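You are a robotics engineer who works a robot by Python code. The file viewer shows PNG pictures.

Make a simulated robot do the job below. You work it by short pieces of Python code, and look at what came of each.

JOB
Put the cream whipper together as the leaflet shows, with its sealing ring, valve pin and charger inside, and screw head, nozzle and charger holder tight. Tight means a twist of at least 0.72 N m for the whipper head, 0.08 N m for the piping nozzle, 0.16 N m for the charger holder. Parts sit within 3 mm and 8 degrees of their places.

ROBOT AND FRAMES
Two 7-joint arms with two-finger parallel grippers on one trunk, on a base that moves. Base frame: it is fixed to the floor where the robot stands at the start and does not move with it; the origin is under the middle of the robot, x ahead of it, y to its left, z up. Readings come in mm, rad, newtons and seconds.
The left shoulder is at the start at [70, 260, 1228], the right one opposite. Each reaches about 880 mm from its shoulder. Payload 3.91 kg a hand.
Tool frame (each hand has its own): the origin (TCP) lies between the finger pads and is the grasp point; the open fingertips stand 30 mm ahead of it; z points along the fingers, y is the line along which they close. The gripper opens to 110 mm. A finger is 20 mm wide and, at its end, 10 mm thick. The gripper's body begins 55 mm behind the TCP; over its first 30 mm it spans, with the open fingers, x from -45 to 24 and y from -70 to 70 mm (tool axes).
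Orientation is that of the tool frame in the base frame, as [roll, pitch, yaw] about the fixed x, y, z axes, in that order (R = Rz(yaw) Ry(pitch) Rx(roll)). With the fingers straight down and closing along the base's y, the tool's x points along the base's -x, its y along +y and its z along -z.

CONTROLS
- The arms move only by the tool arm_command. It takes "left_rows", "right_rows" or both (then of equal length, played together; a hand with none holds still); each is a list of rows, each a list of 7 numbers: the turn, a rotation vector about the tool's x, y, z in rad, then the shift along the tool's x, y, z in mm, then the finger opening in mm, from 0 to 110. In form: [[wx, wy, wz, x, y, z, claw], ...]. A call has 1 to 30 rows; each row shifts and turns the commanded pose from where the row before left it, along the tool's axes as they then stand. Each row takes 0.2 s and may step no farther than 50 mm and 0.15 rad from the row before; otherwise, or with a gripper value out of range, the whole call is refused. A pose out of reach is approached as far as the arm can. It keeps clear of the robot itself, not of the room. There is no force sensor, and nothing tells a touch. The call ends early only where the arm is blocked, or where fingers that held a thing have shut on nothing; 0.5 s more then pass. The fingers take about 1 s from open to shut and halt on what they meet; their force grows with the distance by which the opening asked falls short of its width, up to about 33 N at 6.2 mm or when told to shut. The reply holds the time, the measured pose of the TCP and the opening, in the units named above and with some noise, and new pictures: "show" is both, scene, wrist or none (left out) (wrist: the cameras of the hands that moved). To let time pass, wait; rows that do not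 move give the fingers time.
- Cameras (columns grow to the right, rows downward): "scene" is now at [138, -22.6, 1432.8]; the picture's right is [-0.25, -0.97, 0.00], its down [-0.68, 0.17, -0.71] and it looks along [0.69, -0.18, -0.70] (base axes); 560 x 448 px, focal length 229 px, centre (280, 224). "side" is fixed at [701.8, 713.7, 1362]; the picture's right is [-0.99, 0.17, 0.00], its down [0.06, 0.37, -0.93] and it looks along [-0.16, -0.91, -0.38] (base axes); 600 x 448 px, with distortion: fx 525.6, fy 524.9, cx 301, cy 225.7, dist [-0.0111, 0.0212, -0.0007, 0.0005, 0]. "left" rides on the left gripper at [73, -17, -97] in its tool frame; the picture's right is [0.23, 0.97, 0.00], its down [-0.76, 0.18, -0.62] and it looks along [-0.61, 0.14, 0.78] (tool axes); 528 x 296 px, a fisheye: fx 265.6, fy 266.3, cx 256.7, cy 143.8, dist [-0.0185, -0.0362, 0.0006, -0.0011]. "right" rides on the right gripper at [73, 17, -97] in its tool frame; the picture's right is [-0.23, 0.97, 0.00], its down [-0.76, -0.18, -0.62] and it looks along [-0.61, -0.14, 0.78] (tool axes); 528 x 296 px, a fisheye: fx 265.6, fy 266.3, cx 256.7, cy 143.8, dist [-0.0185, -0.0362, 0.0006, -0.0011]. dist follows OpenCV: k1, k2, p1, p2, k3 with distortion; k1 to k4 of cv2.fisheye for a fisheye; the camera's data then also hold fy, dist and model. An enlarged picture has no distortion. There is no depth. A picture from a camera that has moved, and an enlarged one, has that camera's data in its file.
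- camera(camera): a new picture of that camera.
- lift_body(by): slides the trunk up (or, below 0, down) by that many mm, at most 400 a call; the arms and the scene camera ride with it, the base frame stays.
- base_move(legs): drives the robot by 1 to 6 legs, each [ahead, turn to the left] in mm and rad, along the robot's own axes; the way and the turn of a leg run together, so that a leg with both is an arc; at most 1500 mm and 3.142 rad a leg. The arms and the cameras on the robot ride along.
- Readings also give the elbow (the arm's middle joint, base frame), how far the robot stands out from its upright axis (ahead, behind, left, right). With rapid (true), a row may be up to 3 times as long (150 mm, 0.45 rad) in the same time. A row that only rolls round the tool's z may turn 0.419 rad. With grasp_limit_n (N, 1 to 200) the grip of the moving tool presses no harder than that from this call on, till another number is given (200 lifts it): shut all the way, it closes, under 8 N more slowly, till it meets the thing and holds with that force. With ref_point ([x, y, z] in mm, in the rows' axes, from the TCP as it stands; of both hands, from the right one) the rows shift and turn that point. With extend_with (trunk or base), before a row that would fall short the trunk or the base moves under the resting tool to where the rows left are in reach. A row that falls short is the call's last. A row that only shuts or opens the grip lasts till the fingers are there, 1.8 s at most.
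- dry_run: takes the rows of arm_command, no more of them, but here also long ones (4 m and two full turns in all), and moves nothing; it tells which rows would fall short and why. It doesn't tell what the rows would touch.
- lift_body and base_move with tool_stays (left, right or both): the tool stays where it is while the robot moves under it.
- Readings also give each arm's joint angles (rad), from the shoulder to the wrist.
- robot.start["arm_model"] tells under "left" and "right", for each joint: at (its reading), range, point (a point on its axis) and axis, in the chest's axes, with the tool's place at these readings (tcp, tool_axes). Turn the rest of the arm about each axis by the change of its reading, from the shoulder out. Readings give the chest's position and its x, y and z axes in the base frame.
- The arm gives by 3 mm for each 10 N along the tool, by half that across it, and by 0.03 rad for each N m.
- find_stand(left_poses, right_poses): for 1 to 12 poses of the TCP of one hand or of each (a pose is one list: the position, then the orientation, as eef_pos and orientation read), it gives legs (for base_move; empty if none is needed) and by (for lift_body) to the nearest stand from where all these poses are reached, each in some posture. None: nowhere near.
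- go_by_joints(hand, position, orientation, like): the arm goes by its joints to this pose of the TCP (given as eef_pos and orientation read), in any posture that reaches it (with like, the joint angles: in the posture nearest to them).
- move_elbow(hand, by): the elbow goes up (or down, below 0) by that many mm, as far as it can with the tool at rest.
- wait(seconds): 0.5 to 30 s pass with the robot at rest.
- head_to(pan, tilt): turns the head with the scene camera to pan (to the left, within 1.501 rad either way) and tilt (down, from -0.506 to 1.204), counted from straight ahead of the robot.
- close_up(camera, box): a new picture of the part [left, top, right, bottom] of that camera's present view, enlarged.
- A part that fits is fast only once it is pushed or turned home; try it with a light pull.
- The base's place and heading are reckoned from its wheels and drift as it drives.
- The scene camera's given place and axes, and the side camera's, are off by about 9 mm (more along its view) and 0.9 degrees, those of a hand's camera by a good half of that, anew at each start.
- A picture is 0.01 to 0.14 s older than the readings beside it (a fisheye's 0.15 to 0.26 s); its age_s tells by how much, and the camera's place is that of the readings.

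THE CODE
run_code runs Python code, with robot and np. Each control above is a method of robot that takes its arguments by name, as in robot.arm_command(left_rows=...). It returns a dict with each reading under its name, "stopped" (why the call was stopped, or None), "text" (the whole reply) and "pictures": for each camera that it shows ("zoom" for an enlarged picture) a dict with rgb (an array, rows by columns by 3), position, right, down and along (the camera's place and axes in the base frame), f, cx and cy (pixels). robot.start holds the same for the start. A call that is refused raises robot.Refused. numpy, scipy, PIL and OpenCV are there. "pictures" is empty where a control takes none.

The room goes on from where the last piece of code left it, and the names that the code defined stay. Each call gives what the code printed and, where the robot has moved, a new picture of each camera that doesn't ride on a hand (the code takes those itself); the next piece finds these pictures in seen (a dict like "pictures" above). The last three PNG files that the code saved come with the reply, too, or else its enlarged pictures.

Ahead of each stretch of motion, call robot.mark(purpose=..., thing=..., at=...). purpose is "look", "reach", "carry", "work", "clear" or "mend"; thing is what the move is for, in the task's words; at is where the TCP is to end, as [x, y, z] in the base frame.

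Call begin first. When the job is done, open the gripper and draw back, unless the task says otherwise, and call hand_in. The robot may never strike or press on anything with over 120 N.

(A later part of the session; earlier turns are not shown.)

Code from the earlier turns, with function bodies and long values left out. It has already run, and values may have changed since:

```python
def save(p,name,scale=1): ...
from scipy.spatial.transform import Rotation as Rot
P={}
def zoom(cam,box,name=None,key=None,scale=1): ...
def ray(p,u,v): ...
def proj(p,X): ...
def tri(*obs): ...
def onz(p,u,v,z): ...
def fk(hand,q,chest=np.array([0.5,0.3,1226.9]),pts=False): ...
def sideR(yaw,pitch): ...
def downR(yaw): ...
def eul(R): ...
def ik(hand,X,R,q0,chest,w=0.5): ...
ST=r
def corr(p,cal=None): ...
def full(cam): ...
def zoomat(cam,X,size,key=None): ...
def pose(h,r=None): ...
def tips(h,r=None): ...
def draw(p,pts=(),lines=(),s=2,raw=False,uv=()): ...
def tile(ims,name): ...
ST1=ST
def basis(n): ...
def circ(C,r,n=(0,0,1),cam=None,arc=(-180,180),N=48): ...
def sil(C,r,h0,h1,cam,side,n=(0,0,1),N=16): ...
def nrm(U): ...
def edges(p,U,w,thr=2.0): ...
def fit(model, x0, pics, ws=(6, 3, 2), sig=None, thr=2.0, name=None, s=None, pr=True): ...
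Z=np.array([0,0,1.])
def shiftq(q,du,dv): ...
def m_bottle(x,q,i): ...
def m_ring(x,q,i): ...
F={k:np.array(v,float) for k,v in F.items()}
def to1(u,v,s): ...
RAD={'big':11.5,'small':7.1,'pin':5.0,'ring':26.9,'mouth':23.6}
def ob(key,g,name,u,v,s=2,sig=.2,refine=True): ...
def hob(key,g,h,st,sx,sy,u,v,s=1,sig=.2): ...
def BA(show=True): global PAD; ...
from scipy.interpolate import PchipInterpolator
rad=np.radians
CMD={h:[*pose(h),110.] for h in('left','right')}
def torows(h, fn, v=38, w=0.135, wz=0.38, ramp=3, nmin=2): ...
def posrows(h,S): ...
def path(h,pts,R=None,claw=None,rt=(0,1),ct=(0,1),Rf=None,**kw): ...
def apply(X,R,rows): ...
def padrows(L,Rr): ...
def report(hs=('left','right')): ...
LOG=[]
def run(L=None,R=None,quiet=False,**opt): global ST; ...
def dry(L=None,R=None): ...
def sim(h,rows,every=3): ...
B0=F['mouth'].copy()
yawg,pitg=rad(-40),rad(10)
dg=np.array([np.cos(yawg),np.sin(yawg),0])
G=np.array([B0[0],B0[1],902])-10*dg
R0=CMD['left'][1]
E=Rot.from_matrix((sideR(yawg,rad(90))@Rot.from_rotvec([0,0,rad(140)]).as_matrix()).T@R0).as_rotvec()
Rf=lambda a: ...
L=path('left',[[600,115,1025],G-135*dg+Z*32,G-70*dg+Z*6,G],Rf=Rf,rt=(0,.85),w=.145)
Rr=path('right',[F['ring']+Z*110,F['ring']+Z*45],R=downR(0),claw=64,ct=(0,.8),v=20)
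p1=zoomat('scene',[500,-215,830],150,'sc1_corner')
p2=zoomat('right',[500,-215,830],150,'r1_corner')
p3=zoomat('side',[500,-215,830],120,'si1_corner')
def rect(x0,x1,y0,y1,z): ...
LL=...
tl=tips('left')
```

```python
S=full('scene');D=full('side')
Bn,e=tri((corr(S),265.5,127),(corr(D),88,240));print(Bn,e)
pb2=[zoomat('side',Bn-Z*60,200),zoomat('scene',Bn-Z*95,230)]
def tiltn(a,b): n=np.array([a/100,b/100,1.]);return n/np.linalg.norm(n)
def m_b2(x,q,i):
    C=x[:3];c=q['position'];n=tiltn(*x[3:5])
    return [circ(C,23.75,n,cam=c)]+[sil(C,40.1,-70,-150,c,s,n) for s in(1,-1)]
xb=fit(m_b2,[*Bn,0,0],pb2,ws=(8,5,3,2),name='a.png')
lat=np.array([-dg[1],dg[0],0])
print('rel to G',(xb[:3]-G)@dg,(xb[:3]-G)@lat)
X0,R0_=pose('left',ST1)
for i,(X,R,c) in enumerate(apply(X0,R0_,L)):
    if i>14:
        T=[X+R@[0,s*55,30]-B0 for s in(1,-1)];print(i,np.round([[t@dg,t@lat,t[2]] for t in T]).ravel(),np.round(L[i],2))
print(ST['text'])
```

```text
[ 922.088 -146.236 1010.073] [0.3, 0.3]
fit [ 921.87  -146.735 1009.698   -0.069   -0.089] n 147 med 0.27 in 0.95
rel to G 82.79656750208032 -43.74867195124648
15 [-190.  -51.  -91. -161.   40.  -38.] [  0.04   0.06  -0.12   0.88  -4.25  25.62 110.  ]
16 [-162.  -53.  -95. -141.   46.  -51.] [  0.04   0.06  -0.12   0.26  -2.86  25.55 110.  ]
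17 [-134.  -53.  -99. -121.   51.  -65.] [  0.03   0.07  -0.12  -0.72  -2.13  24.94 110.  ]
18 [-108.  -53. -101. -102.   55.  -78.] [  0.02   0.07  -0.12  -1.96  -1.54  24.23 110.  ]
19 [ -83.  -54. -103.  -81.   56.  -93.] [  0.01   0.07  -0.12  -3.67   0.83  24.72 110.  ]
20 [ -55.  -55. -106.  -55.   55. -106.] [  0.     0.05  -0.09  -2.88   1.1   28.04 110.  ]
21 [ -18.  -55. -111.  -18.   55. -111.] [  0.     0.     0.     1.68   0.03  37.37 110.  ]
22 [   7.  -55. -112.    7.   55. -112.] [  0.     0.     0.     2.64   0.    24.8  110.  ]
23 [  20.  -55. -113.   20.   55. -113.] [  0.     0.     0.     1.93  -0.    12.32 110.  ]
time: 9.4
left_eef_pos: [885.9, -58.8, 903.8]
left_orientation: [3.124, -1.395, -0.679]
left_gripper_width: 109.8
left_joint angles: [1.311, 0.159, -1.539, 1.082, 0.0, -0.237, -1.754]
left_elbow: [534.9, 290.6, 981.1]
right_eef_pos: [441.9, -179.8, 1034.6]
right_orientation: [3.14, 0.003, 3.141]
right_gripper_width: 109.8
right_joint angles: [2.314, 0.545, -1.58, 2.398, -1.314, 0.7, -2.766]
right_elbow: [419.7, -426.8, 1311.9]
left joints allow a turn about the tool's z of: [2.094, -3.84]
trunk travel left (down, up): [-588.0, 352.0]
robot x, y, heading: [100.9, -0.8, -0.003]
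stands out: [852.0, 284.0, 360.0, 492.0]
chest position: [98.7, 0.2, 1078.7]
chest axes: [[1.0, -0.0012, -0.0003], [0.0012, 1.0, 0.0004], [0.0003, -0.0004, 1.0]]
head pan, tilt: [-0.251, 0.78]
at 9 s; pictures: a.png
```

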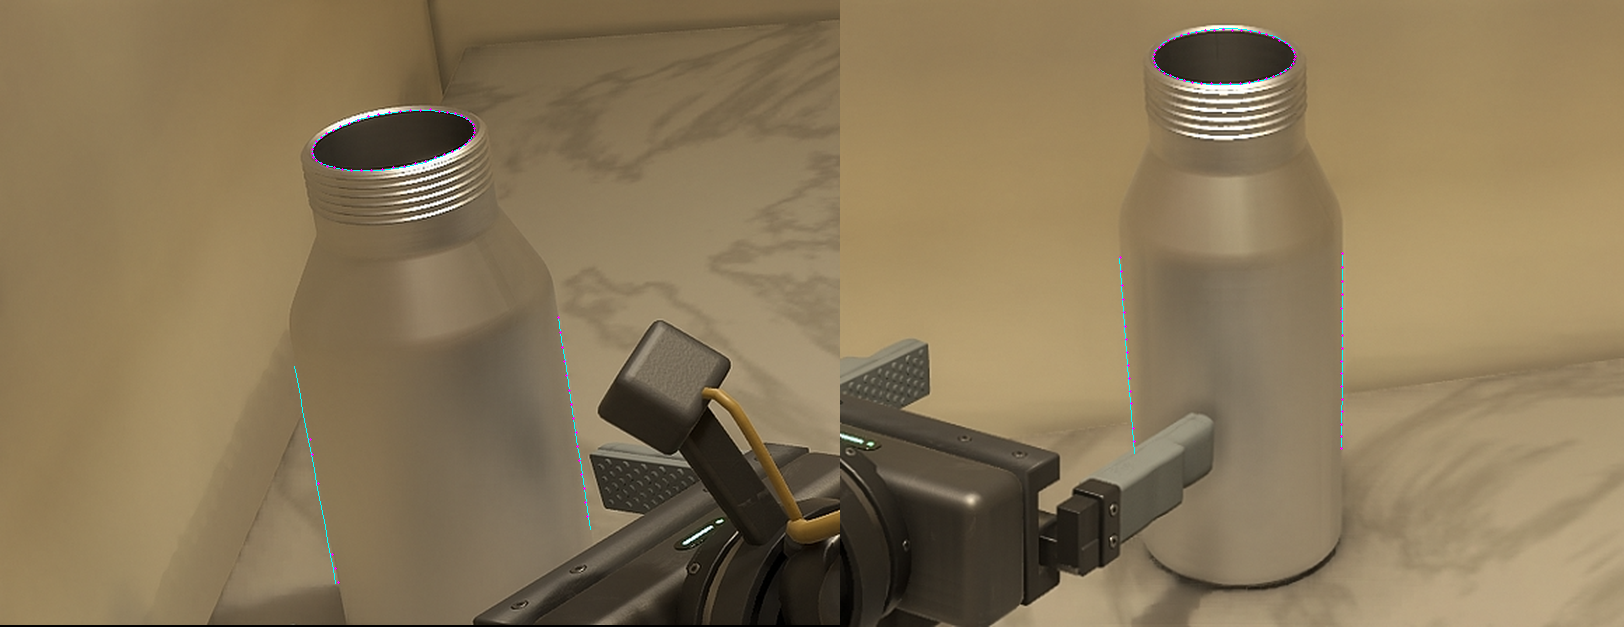

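```python
B1=xb[:3].copy()
yawg=rad(-32);dg=np.array([np.cos(yawg),np.sin(yawg),0])
G=np.array([B1[0],B1[1],924])-11*dg
PG=G-75*dg+Z*6
L1=path('left',[(CMD['left'][0]+PG)/2+Z*7-dg*5,PG],R=sideR(yawg,pitg),v=16)
def gap(rows,X,R):
    o=[]
    for X,R,c in apply(X,R,rows):
        T=np.array([X+R@[sx*10,sy*y,z] for sx in(1,-1) for sy in(1,-1) for y in(55,65) for z in(30,10,-10)]);o.append(np.linalg.norm((T-B1)[:,:2],axis=1).min()-40)
    return np.array(o)
print(gap(L1,*CMD['left'][:2]))
sv=list(CMD['left']);CMD['left']=list(apply(*sv[:2],L1)[-1]);L2=path('left',[G],v=18);print(gap(L2,*CMD['left'][:2]));CMD['left']=sv
dry(L1+L2);sim('left',L1+L2)
draw(zoomat('scene',[610,-80,850],300),[F[k] for k in F]).save('a.png')
draw(zoomat('scene',[720,80,930],300),[fk('left',ST['left_joint angles'],np.array(ST['chest position']),True)[2][i]-Z*d for i in(4,5) for d in (0,50)]).save('b.png')
```

```text
[14.102 16.832 21.16  26.155 31.541 35.476 37.584]
[34.142 27.843 20.3   15.852 15.03  15.177 15.003]
rows 14
every row is in reach
0 [884. -61. 905.] [ 1.31  0.15 -1.54  1.09  0.   -0.26 -1.76] 0.0 [535. 288. 983.]
3 [862. -80. 924.] [ 1.32  0.15 -1.53  1.22 -0.   -0.47 -1.74] 0.0 [536. 285. 988.]
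6 [ 849. -101.  930.] [ 1.32  0.1  -1.52  1.25  0.01 -0.6  -1.74] 0.0 [537. 268. 987.]
9 [ 874. -117.  928.] [ 1.33  0.01 -1.52  1.07  0.   -0.5  -1.74] 0.0 [537. 235. 991.]
12 [ 908. -138.  924.] [ 1.35 -0.14 -1.52  0.73 -0.01 -0.32 -1.74] 0.0 [530. 178. 998.]
13 [ 913. -141.  924.] [ 1.35 -0.16 -1.52  0.68 -0.01 -0.29 -1.74] 0.0 [528. 168. 999.]
at 9 s; pictures: scene, side, a.png, b.png
```

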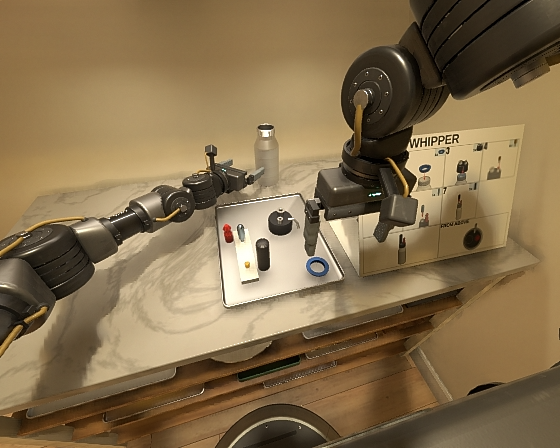

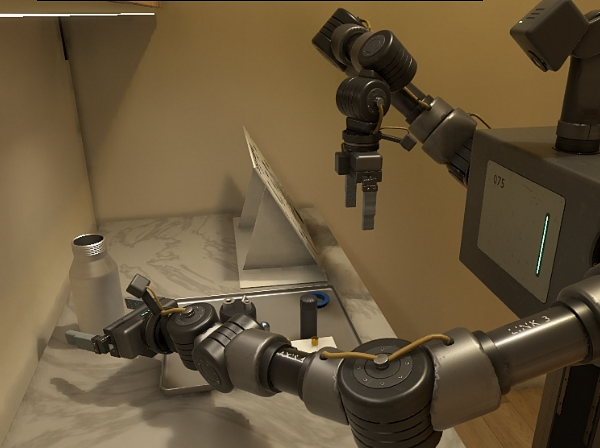

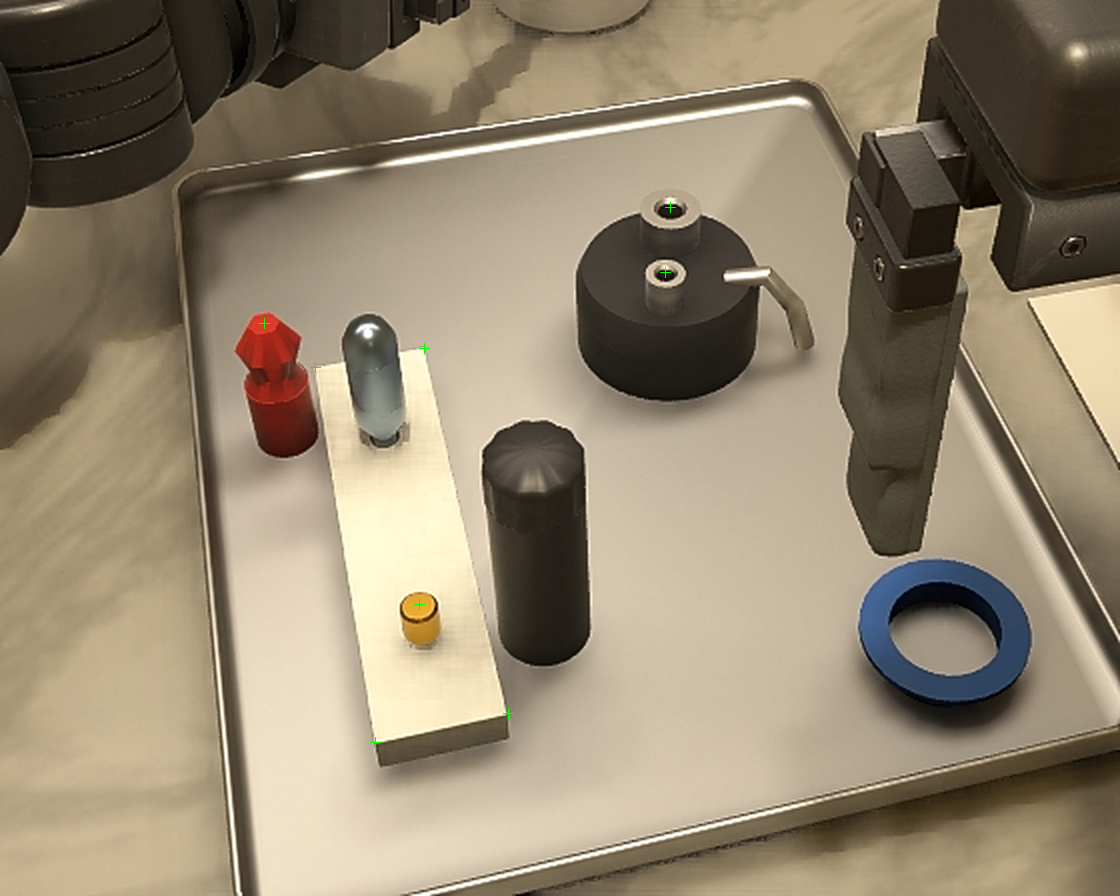

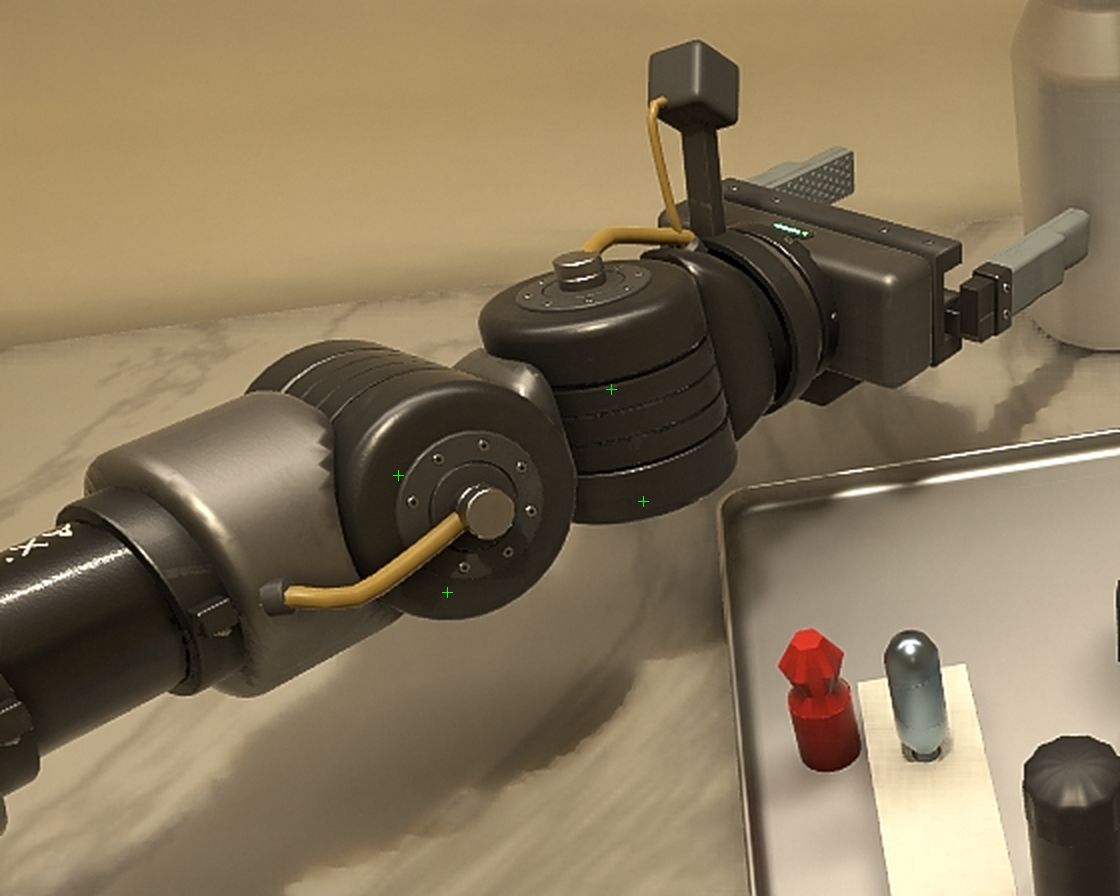

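```python
def mark(p,t,at): robot.mark(purpose=p,thing=t,at=[round(float(a),1) for a in at])
def mouth(B,name=None,ws=(8,5,3,2),size=110):
    pics=[zoomat('side',B,size),zoomat('scene',B,size)]
    return fit(lambda x,q,i:[circ(x,23.8,cam=q['position'])],B,pics,ws=ws,name=name)
mark('mend','cream whipper bottle',G)
run(L=L1)
b=mouth(B1,'a.png')
if np.linalg.norm(b-B1)<2 and not ST['stopped']:
    run(L=L2);b=mouth(B1,'a.png')
tl=tips('left')
tile([draw(zoomat('side',G,220),tl,s=1.4),draw(zoomat('scene',G,220),tl,s=1.4)],'b.png')
draw(full('left'),tl).save('c.png')
```

```text
left [ 848.4 -100.7  931.1] err [-0.537  0.462  1.1  ] roterr(mrad) [-0.1  5.1  0.2] w 109.8 q [1.323, 0.106, -1.518, 1.264, 0.002, -0.609, -1.74] elbow [538.2, 269.5, 983.1]
t 11.2 chest [98.6, 0.5, 1078.7] stopped None
fit [ 921.733 -146.72  1009.642] n 96 med 0.47 in 0.69
left [ 912.6 -140.5  925.2] err [0.059 0.406 1.2  ] roterr(mrad) [-0.4  5.3  0.2] w 109.8 q [1.347, -0.155, -1.511, 0.695, -0.01, -0.302, -1.737] elbow [528.1, 171.1, 1001.0]
t 13.0 chest [98.6, 0.4, 1078.7] stopped None
fit [ 921.711 -146.655 1009.668] n 96 med 0.5 in 0.69
at 13 s; pictures: scene, side, a.png, b.png, c.png
```

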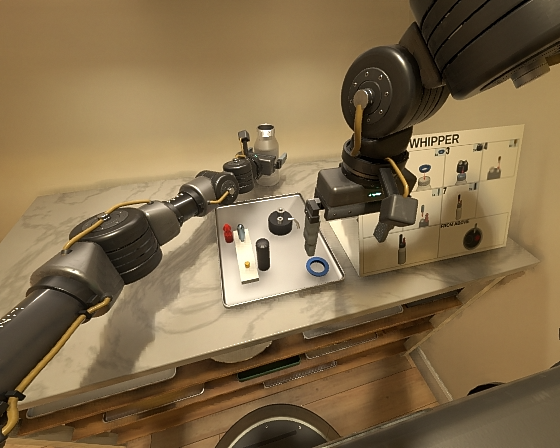

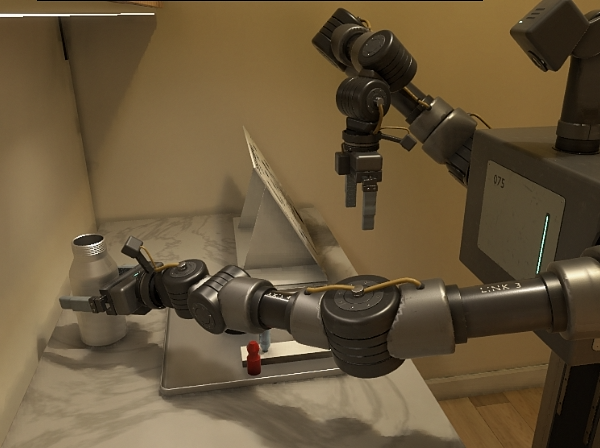

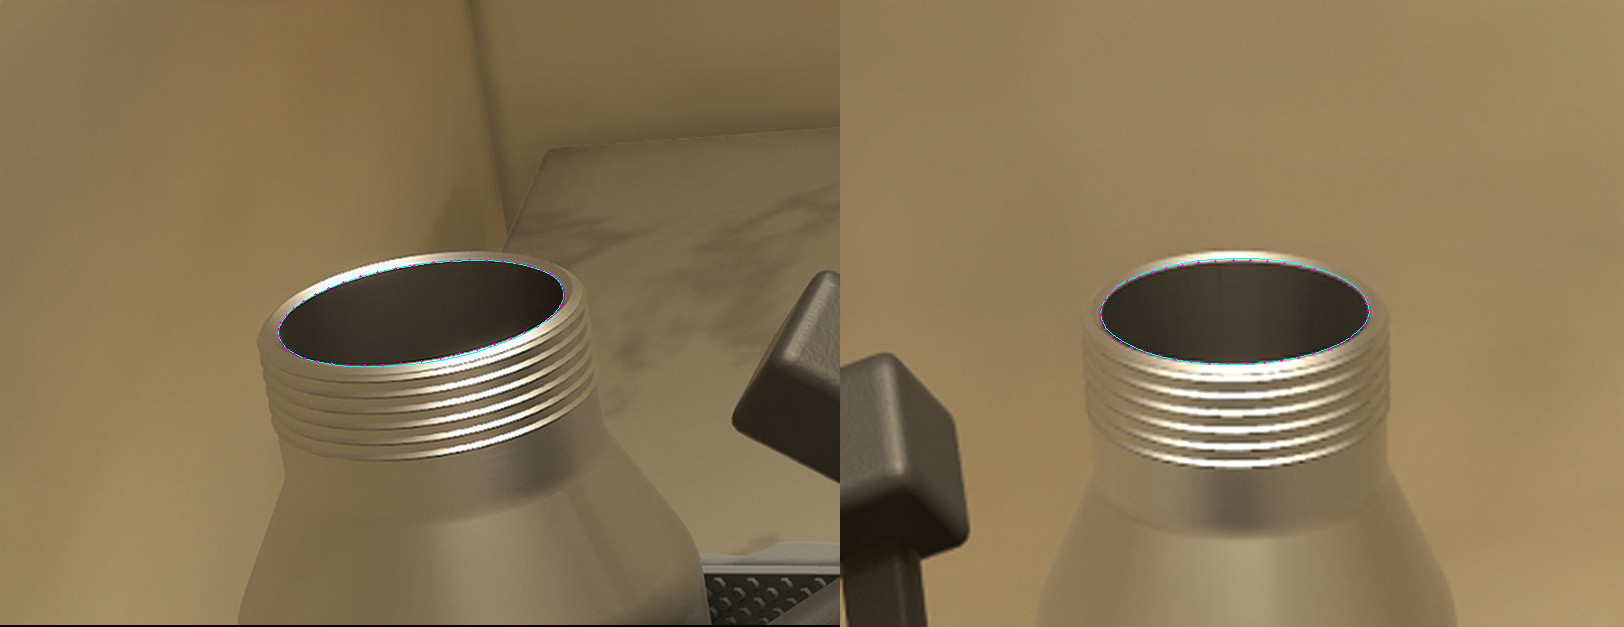

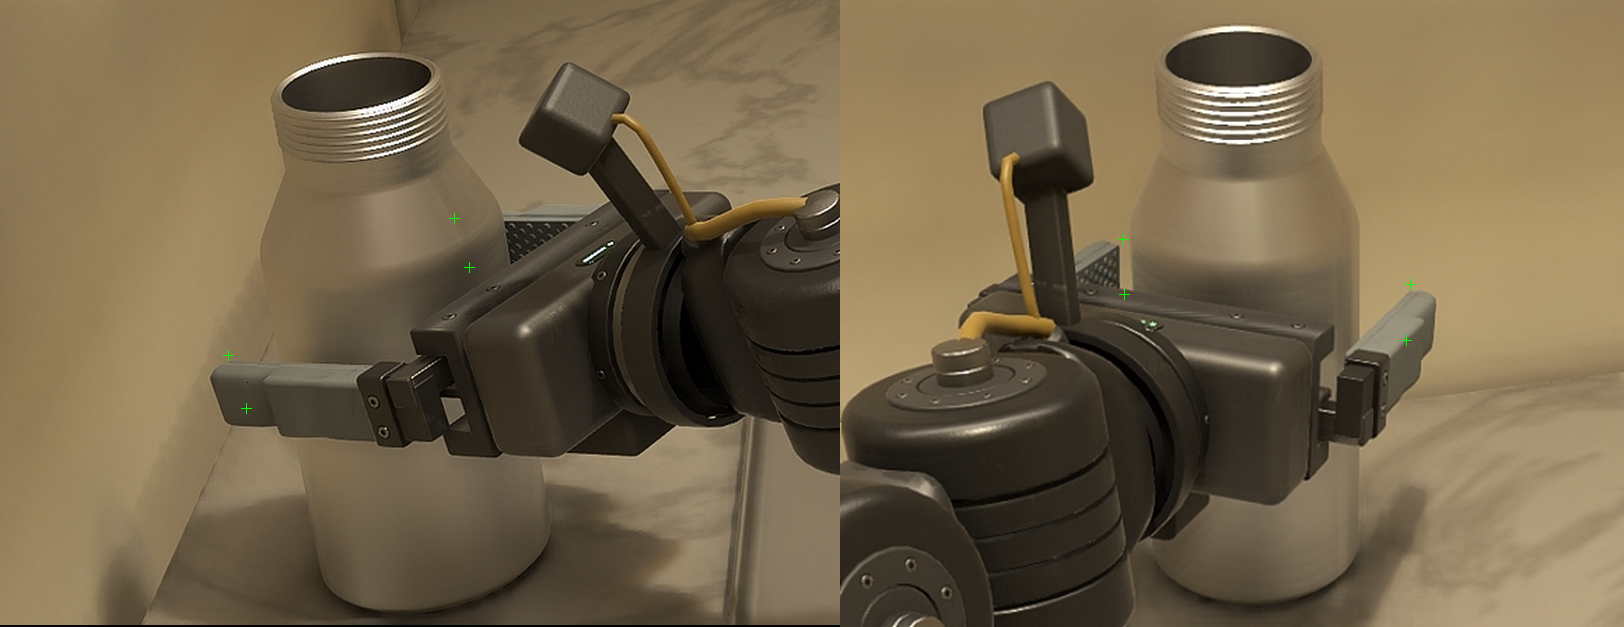

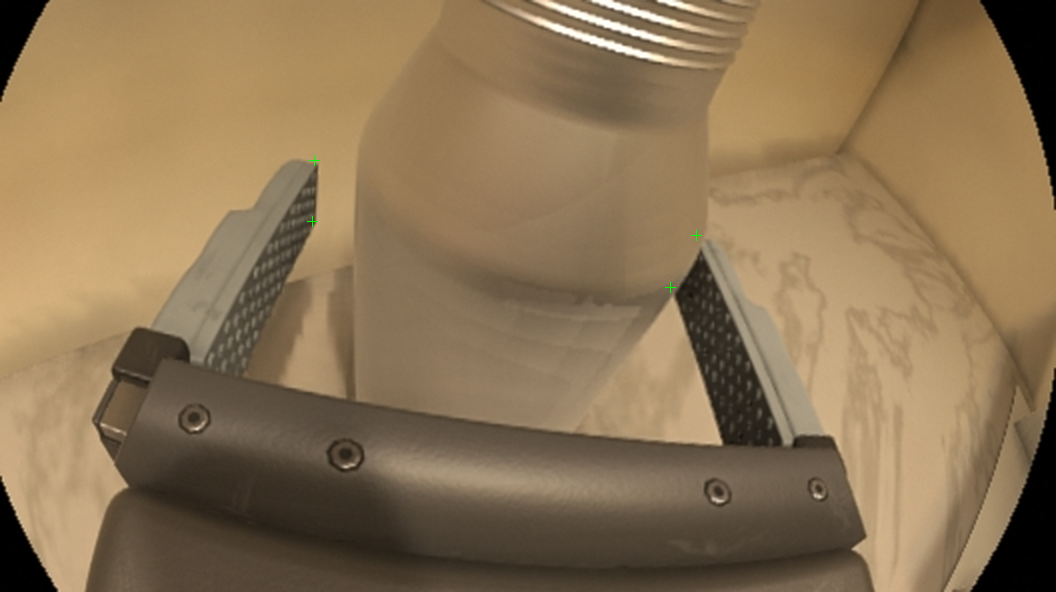

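```python
def grip(h,w,**opt):
    rows=[[0.]*6+[float(w)]]
    return run(**{('L' if h=='left' else 'R'):rows},**opt)
mark('reach','cream whipper bottle',G)
grip('left',0)
b=mouth(B1)
W=np.array([540,105.,1009.6]);yw=rad(-72);dw=np.array([np.cos(yw),np.sin(yw),0])
GW=np.array([W[0],W[1],924])-11*dw
L=path('left',[G+Z*28-dg*6,[865,-20,975],[770,112,975],[640,130,970],GW+[8,0,28],GW+Z*3],R=sideR(yw,pitg),rt=(.08,.93),v=34)
dry(L);sim('left',L)
```

```text
left [ 912.4 -140.4  924.8] err [-0.141  0.506  0.8  ] roterr(mrad) [-0.2  3.9 -1.9] w 79.4 q [1.347, -0.154, -1.511, 0.698, -0.01, -0.302, -1.737] elbow [531.1, 172.7, 998.5]
t 14.1 chest [98.8, 0.4, 1078.7] stopped None
fit [ 922.071 -145.926 1009.614] n 96 med 0.44 in 0.67
rows 20
every row is in reach
0 [ 911. -140.  935.] [ 1.36 -0.15 -1.5   0.71 -0.02 -0.32 -1.73] 0.0 [ 531.  174. 1004.]
3 [886. -77. 971.] [ 1.4   0.13 -1.47  1.13 -0.12 -0.38 -1.7 ] 0.0 [ 543.  278. 1018.]
6 [849.  12. 975.] [ 1.39  0.42 -1.46  1.42 -0.16 -0.26 -1.7 ] 0.0 [ 522.  385. 1019.]
9 [798.  94. 975.] [ 1.38  0.68 -1.45  1.64 -0.17 -0.08 -1.71] 0.0 [ 478.  474. 1023.]
12 [708. 125. 974.] [ 1.35  0.88 -1.45  1.91 -0.17  0.   -1.72] 0.0 [ 427.  534. 1025.]
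15 [611. 127. 968.] [ 1.31  1.03 -1.47  2.17 -0.16  0.01 -1.75] 0.0 [ 385.  568. 1025.]
18 [539. 115. 938.] [ 1.21  1.08 -1.51  2.34 -0.1  -0.04 -1.87] 0.0 [ 363.  579. 1007.]
19 [537. 115. 927.] [ 1.18  1.07 -1.52  2.33 -0.08 -0.04 -1.9 ] 0.0 [ 361.  578. 1001.]
at 14 s; pictures: scene, side, 130_zoom.png, 132_zoom.png
```

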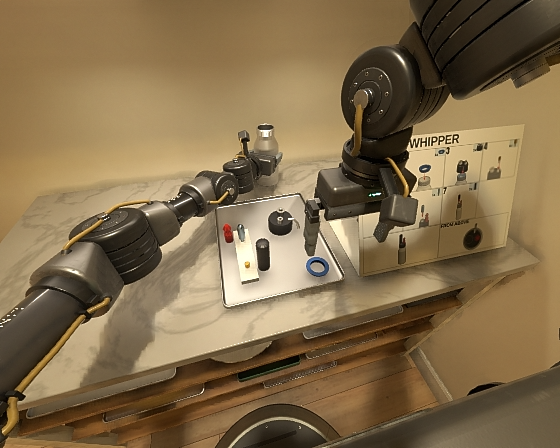

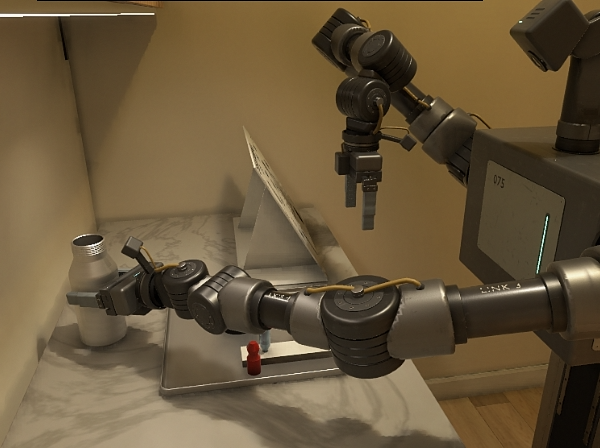

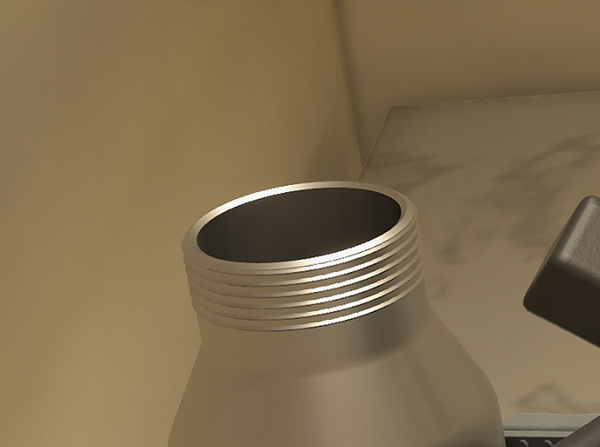

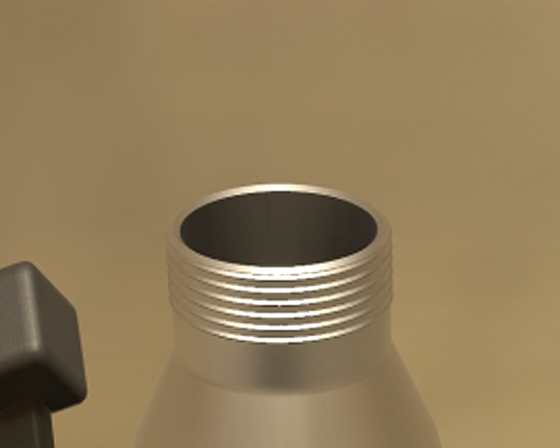

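```python
mark('carry','cream whipper bottle',GW)
run(L=L)
pb3=[zoomat('side',W-Z*95,240),zoomat('scene',W-Z*90,240)]
def m_b3(x,q,i):
    C=x[:3];c=q['position'];n=tiltn(*x[3:5])
    return [circ(C,23.8,n,cam=c)]+([sil(C,40.1,-115,-175,c,s,n) for s in(1,)]+[sil(C,40.1,-140,-175,c,-1,n)] if i else [])+[sil(C,27.3,-2,-15,c,s,n,N=6) for s in(1,-1)]
xb=fit(m_b3,[*(W+3*Z),0,0],pb3,ws=(8,5,3,2),sig=[9,9,9,1,1],name='a.png')
b=mouth(xb[:3],'b.png')
```

```text
left [537.1 115.7 926.8] err [ 0.499  0.238 -0.2  ] roterr(mrad) [ 2.1 -2.4  3. ] w 79.4 q [1.187, 1.075, -1.522, 2.34, -0.084, -0.051, -1.902] elbow [365.3, 577.6, 1002.6]
t 18.6 chest [98.9, 0.8, 1077.9] stopped None
fit [ 541.027  103.848 1012.024   -0.82    -0.097] n 146 med 0.25 in 0.94
fit [ 541.041  103.789 1011.94 ] n 96 med 0.28 in 0.79
at 19 s; pictures: scene, side, a.png, b.png
```

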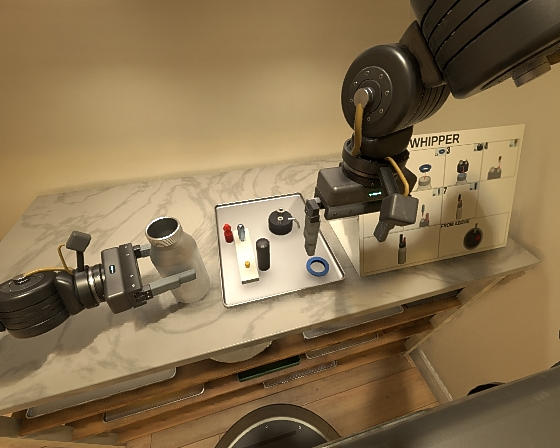

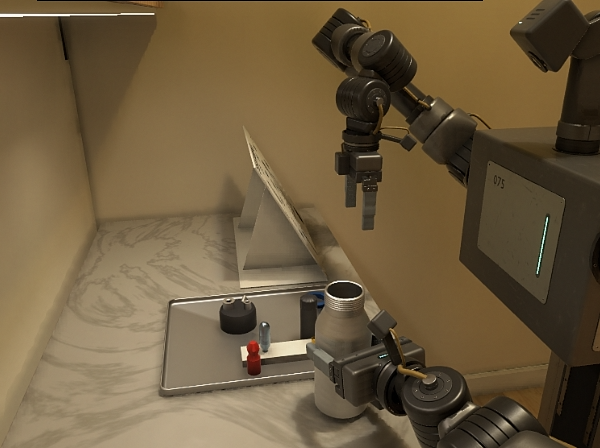

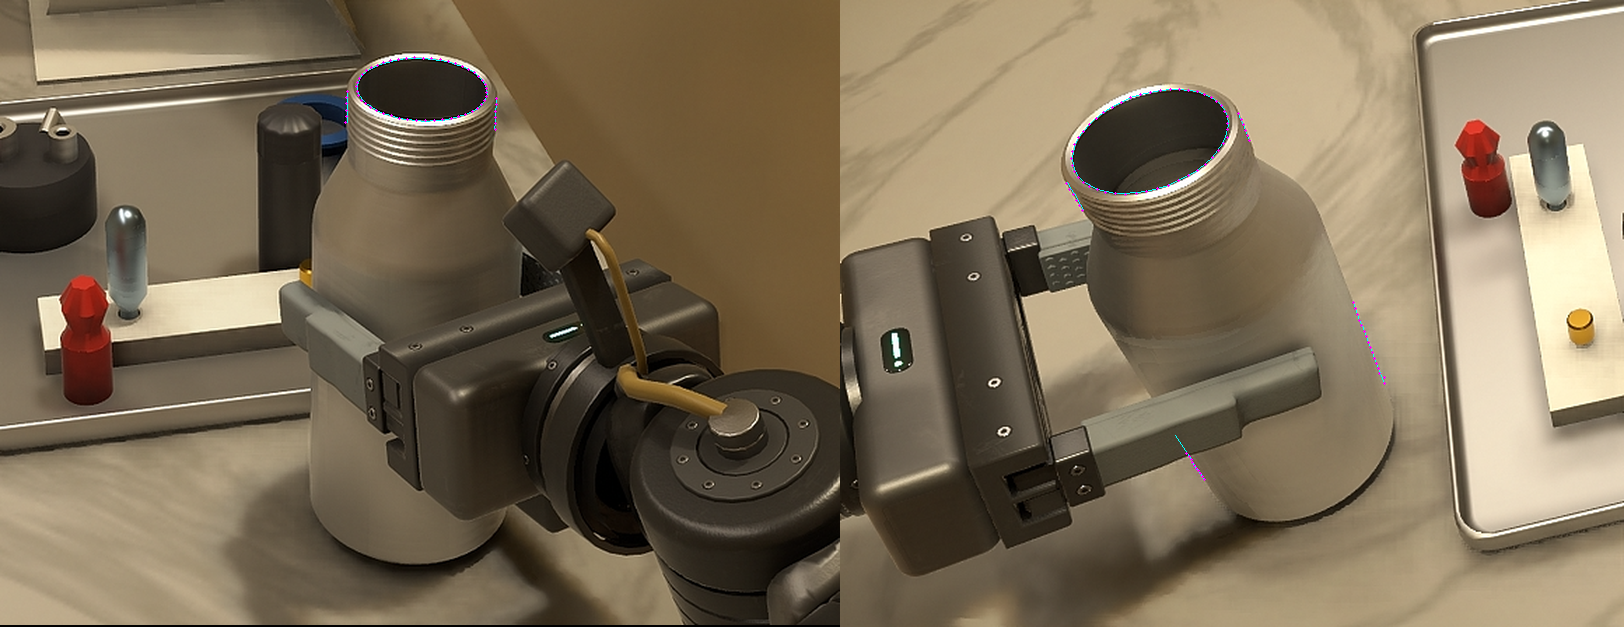

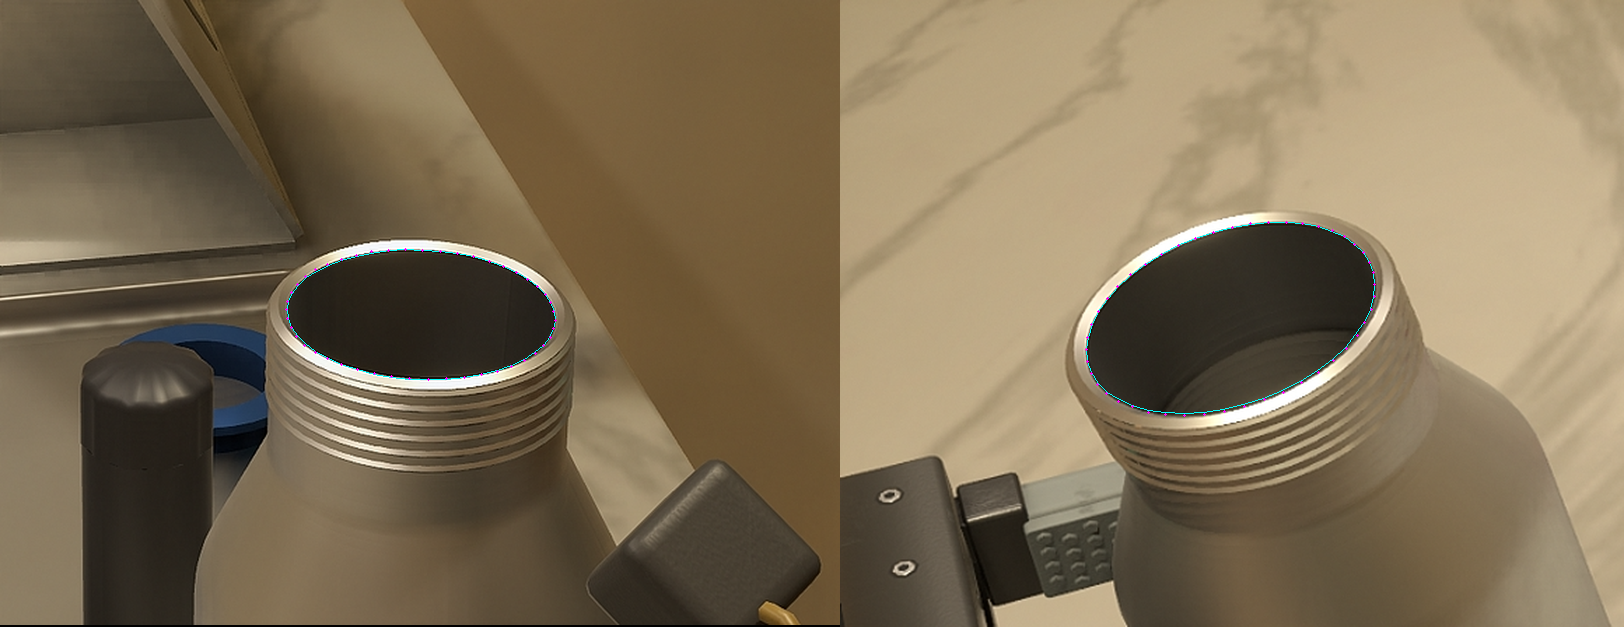

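```python
mark('carry','cream whipper bottle',GW-Z*1)
run(L=path('left',[GW-Z*0.8],v=4,ramp=1))
W=mouth(b-2*Z,'a.png')
RG=F['ring'].copy()
mark('reach','sealing ring',RG+Z*25)
run(R=path('right',[RG+Z*105+[-8,0,0],RG+Z*45],R=downR(rad(-13)),claw=65,ct=(0,.6),rt=(0,.6),v=26))
tr=tips('right')
ps=[zoomat('scene',RG+Z*8,110),zoomat('right',RG+Z*8,110)]
tile([draw(p,tr,[circ(RG,27)],s=1.5) for p in ps],'b.png')
draw(zoomat('side',RG+Z*15,110),tr,[circ(RG,27)]).save('c.png')
```

```text
left [537.2 115.2 923.6] err [ 0.599 -0.262  0.4  ] roterr(mrad) [ 1.4 -3.7  4.9] w 79.4 q [1.176, 1.077, -1.524, 2.339, -0.077, -0.049, -1.913] elbow [360.1, 578.9, 1001.5]
t 19.3 chest [98.9, 0.8, 1077.9] stopped None
fit [ 540.43   104.29  1008.932] n 96 med 0.3 in 0.73
right [ 523.6 -184.7  878.3] err [ 1.678  0.328 -1.614] roterr(mrad) [-1.4  5.5  5.3] w 65.2 q [2.046, 0.464, -1.988, 2.224, -1.166, 0.225, -2.777] elbow [487.4, -406.2, 1225.0]
t 21.7 chest [98.8, 0.6, 1078.4] stopped None
at 22 s; pictures: scene, side, a.png, b.png, c.png
```

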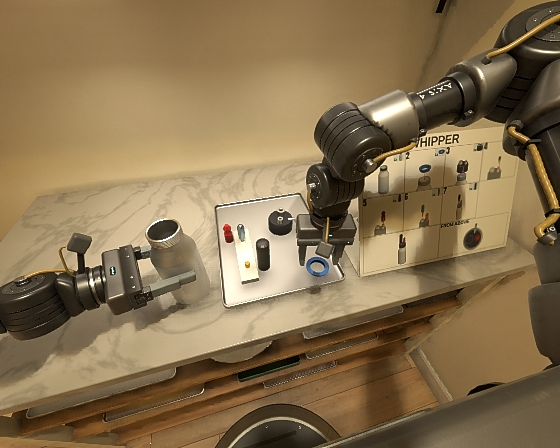

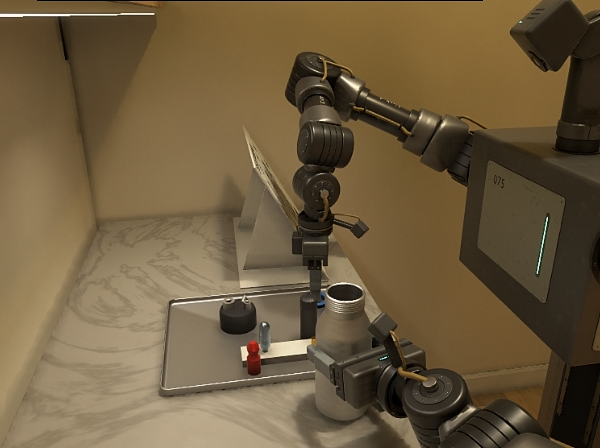

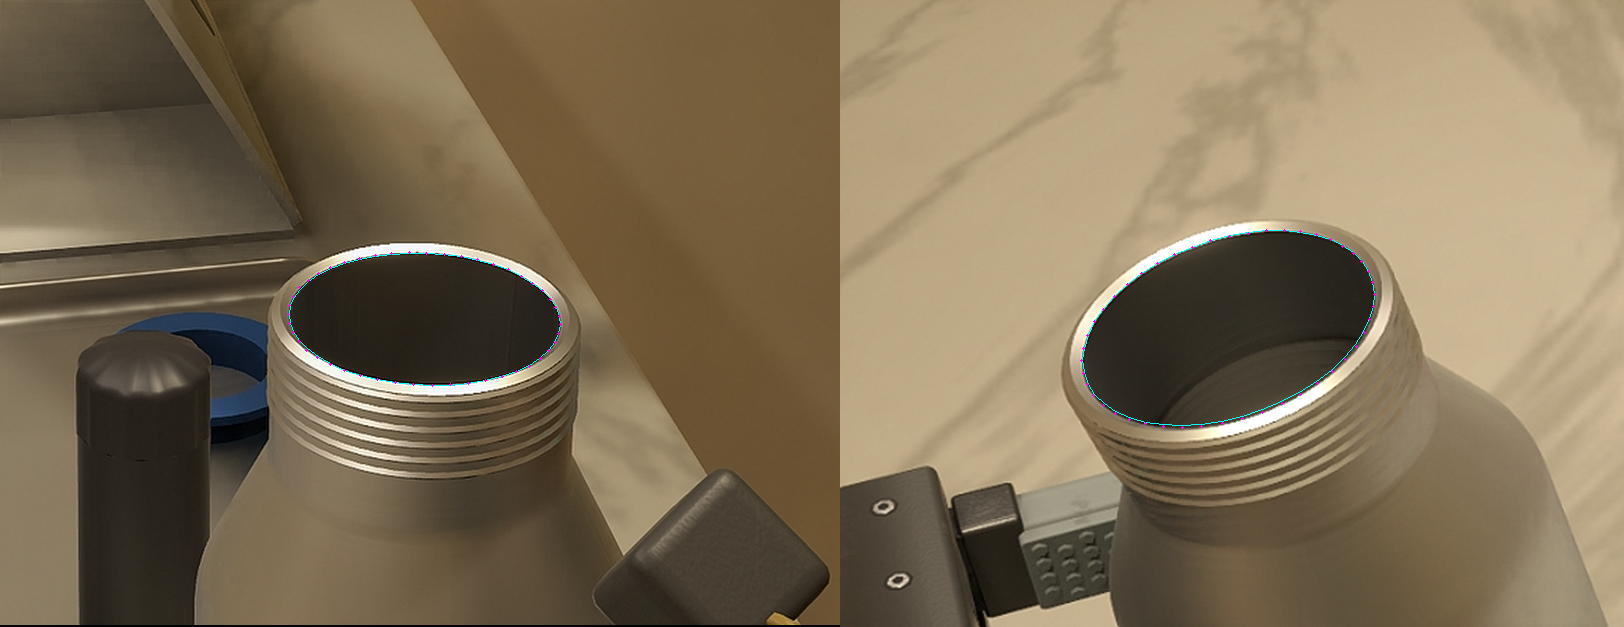

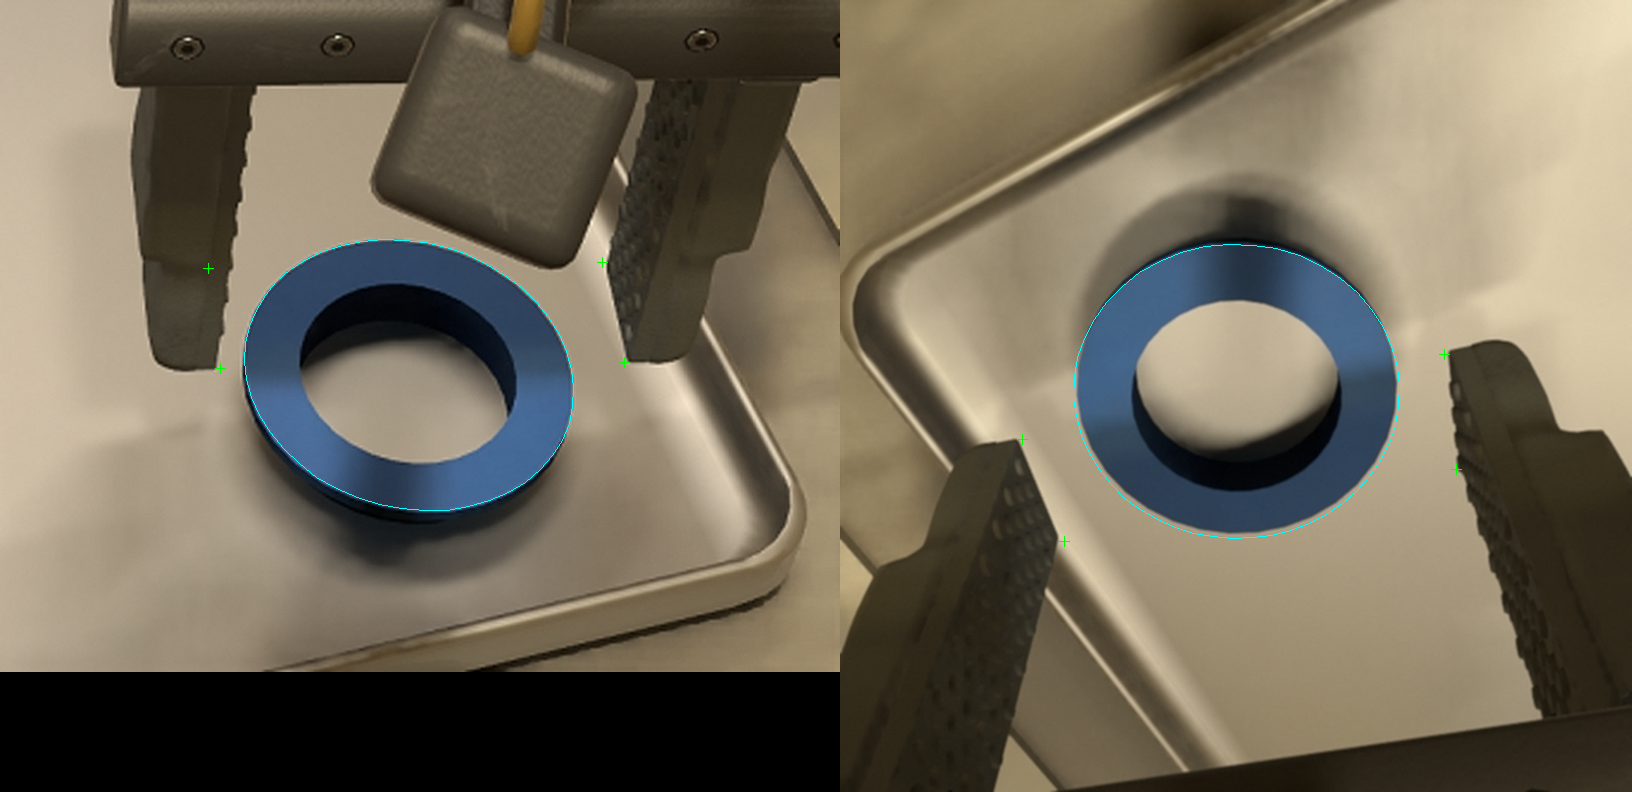

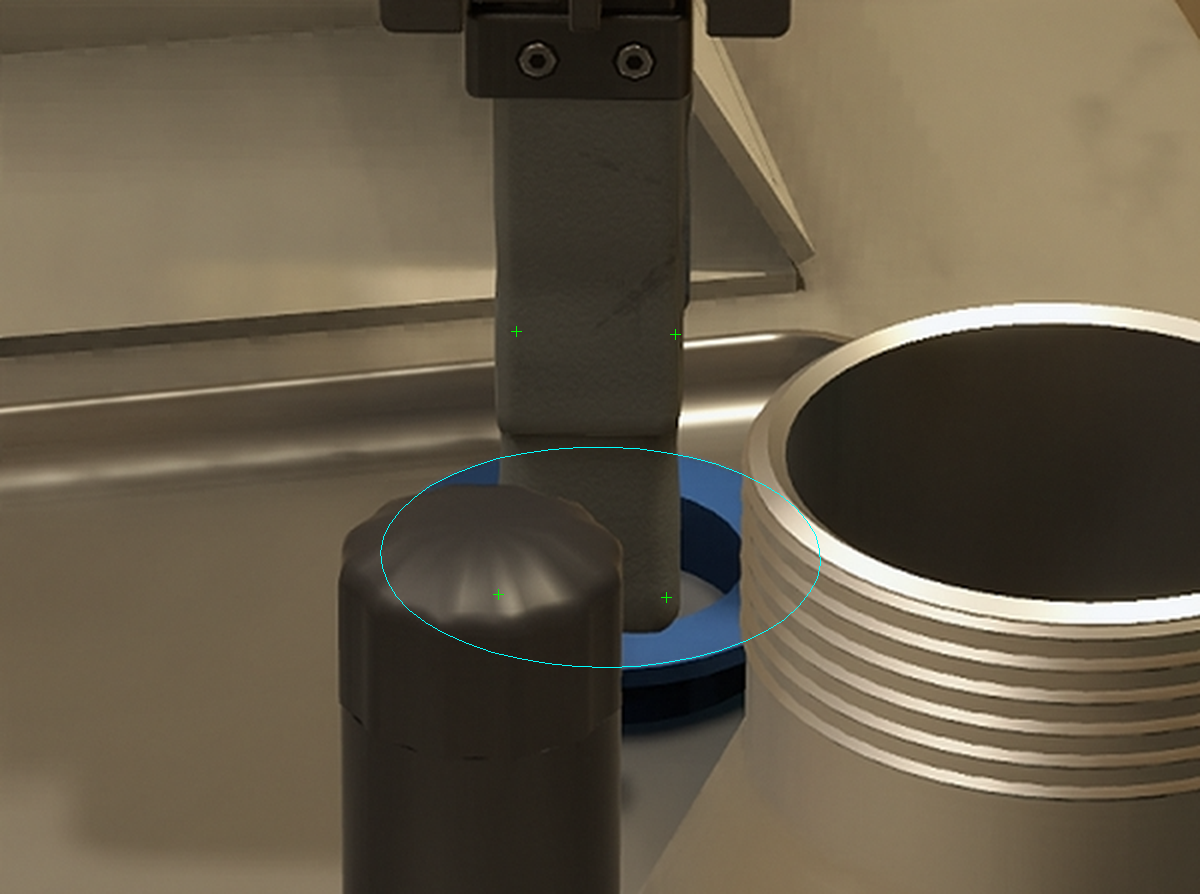

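```python
ST2=ST
ob(ps[0],2,'ring',408,372,1.5);ob(ps[1],2,'ring',1236-840,400,1.5)
hob(ps[0],2,'right',ST2,1,1,216,369,1.5);hob(ps[0],2,'right',ST2,1,-1,628,362,1.5);hob(ps[0],2,'right',ST2,-1,-1,606,265,1.5,.4)
hob(ps[1],2,'right',ST2,1,-1,1018-840,439,1.5);hob(ps[1],2,'right',ST2,-1,-1,1059-840,540,1.5);hob(ps[1],2,'right',ST2,1,1,1448-840,351,1.5);hob(ps[1],2,'right',ST2,-1,1,1460-840,465,1.5,.5)
F['mouth2']=W.copy();RAD['mouth2']=23.8
for cam in('side','scene'):
    p=zoomat(cam,W,110);ob(p,2,'mouth2',*proj(corr(p),W)[0],s=1)
BA()
def tool(X,h='right'):
    T,R=pose(h);return R.T@(np.asarray(X)-T)
x=fit(lambda x,q,i:m_ring(np.r_[x,26.95,17.72],q,i),F['ring'],[ps[1]]);print(tool(x),tool(F['ring']),tool(ps[1]['position']))
for k in('sc1_ring','si_holder','sc_headring'):fit(m_ring,[*F['ring'],27,17.7],[P[k]],sig=[.05,.05,.05,3,3])
```

```text
ring [-0.116 -0.134 27.    17.808]
 ring [-0.004  0.244 26.557 17.495]
 mouth2 [-0.152  0.114 23.928]
 mouth2 [-0.01   0.287 23.929]
scene [-3.685  2.362 -1.478] [ 0.406 -0.037 -0.701]
side [-2.911  1.95  -0.044] [ 0.283 -0.001  0.39 ]
left [ 2.143 -3.391 -1.356] [-0.382  0.205  0.207]
right [-0.042  1.297 -6.64 ] [ 0.011 -0.098 -0.471]
big [ 694.817 -138.267  874.231]
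c1 [521.271  -4.894 837.439]
c2 [521.714 -44.686 837.512]
c3 [681.082 -42.403 837.473]
c4 [680.615  -2.848 837.432]
mouth [ 894.071  -66.523 1009.688]
mouth2 [ 540.513  104.158 1008.935]
noz [663.148  10.353 879.572]
pin [556.404 -24.183 852.862]
ring [ 521.752 -184.888  835.088]
small [ 661.536 -128.106  874.21 ]
('left', 0) [-0.141  0.061 -0.063] [ 0.198 -0.148 -0.019]
('left', 1) [-0.175 -0.115  0.849] [-0.064  0.004 -0.074]
('right', 0) [ 0.196 -0.203 -0.654] [-0.261  0.413 -0.299]
('right', 1) [-0.187  0.472  0.241] [ 0.373 -0.315  0.3  ]
('right', 2) [ 0.287 -0.254 -0.272] [-0.207 -1.284  0.244]
('scene', 0) [ 0.008  0.14  -0.007] [-0.059  0.183  0.289]
('scene', 1) [-0.151  0.03  -0.056] [-0.04  -0.228 -0.076]
('scene', 2) [ 0.126 -0.116  0.046] [ 0.015 -0.004 -0.132]
[ 9.773  0.589 30.011] [-0.511  0.004 -0.   ]
rms 0.7238600967440392
  out left 0 noz [-1.469  5.127]
fit [ 522.351 -185.201  832.677] n 64 med 0.02 in 1.0
[ 0.88  -0.645 45.63 ] [ 1.545 -0.477 43.221] [ 74.393  17.027 -97.474]
fit [ 521.781 -184.885  835.106   27.071   17.82 ] n 64 med 0.03 in 1.0
fit [ 521.759 -184.89   835.09    26.921   17.764] n 55 med 0.23 in 0.85
fit [ 521.732 -184.914  835.083   27.029   17.827] n 64 med 0.27 in 1.0
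at 22 s; pictures: 159_zoom.png, 161_zoom.png
```

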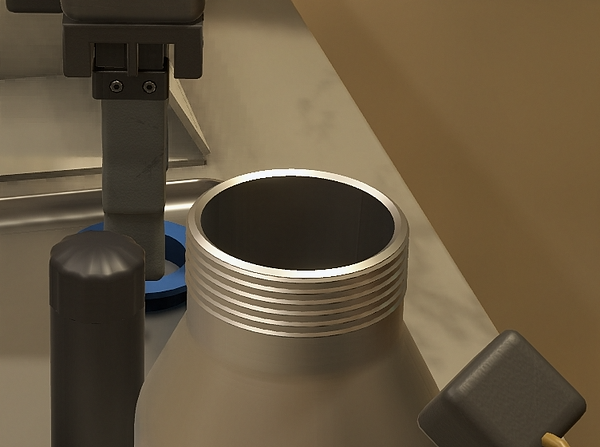

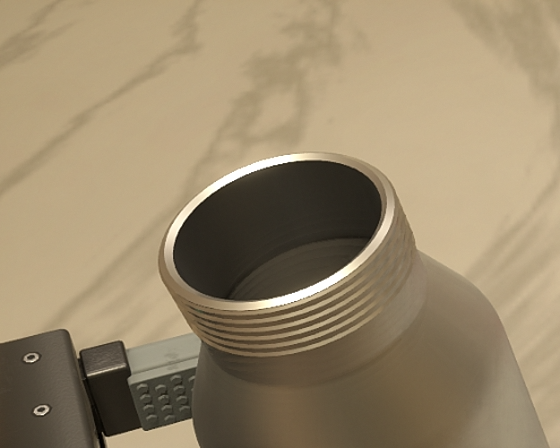

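```python
import time
for i in range(4):
    time.sleep(.15);p=full('right');print(tool(p['position']),p['age_s'],full('scene')['position'])
p=zoomat('right',RG+Z*8,110)
x=fit(lambda x,q,i:m_ring(np.r_[x,27,17.8],q,i),F['ring'],[p],name='a.png');print(tool(x),tool(F['ring']),tool(p['position']))
for i in range(2):
    r=robot.wait(seconds=.5);print(r['time'],r['right_eef_pos'],r['right_orientation'],r['right_joint angles'],fk('right',r['right_joint angles'],np.array(r['chest position']))[0])
```

```text
[ 74.393  17.027 -97.474] 0.197 [ 237.6  -22.6 1283.1]
[ 74.393  17.027 -97.474] 0.197 [ 237.6  -22.6 1283.1]
[ 74.393  17.027 -97.474] 0.197 [ 237.6  -22.6 1283.1]
[ 74.393  17.027 -97.474] 0.197 [ 237.6  -22.6 1283.1]
fit [ 522.616 -185.332  832.174] n 64 med 0.03 in 1.0
[ 0.59  -0.713 46.131] [ 1.545 -0.477 43.221] [ 74.393  17.027 -97.474]
22.2 [523.5, -184.6, 878.6] [-3.141, -0.005, 2.92] [2.046, 0.464, -1.988, 2.225, -1.166, 0.225, -2.777] [ 521.412 -183.441  879.478]
22.7 [523.4, -184.6, 878.7] [-3.141, -0.005, 2.92] [2.046, 0.466, -1.988, 2.225, -1.166, 0.225, -2.777] [ 521.547 -183.786  879.547]
at 23 s; pictures: scene, side, a.png
```

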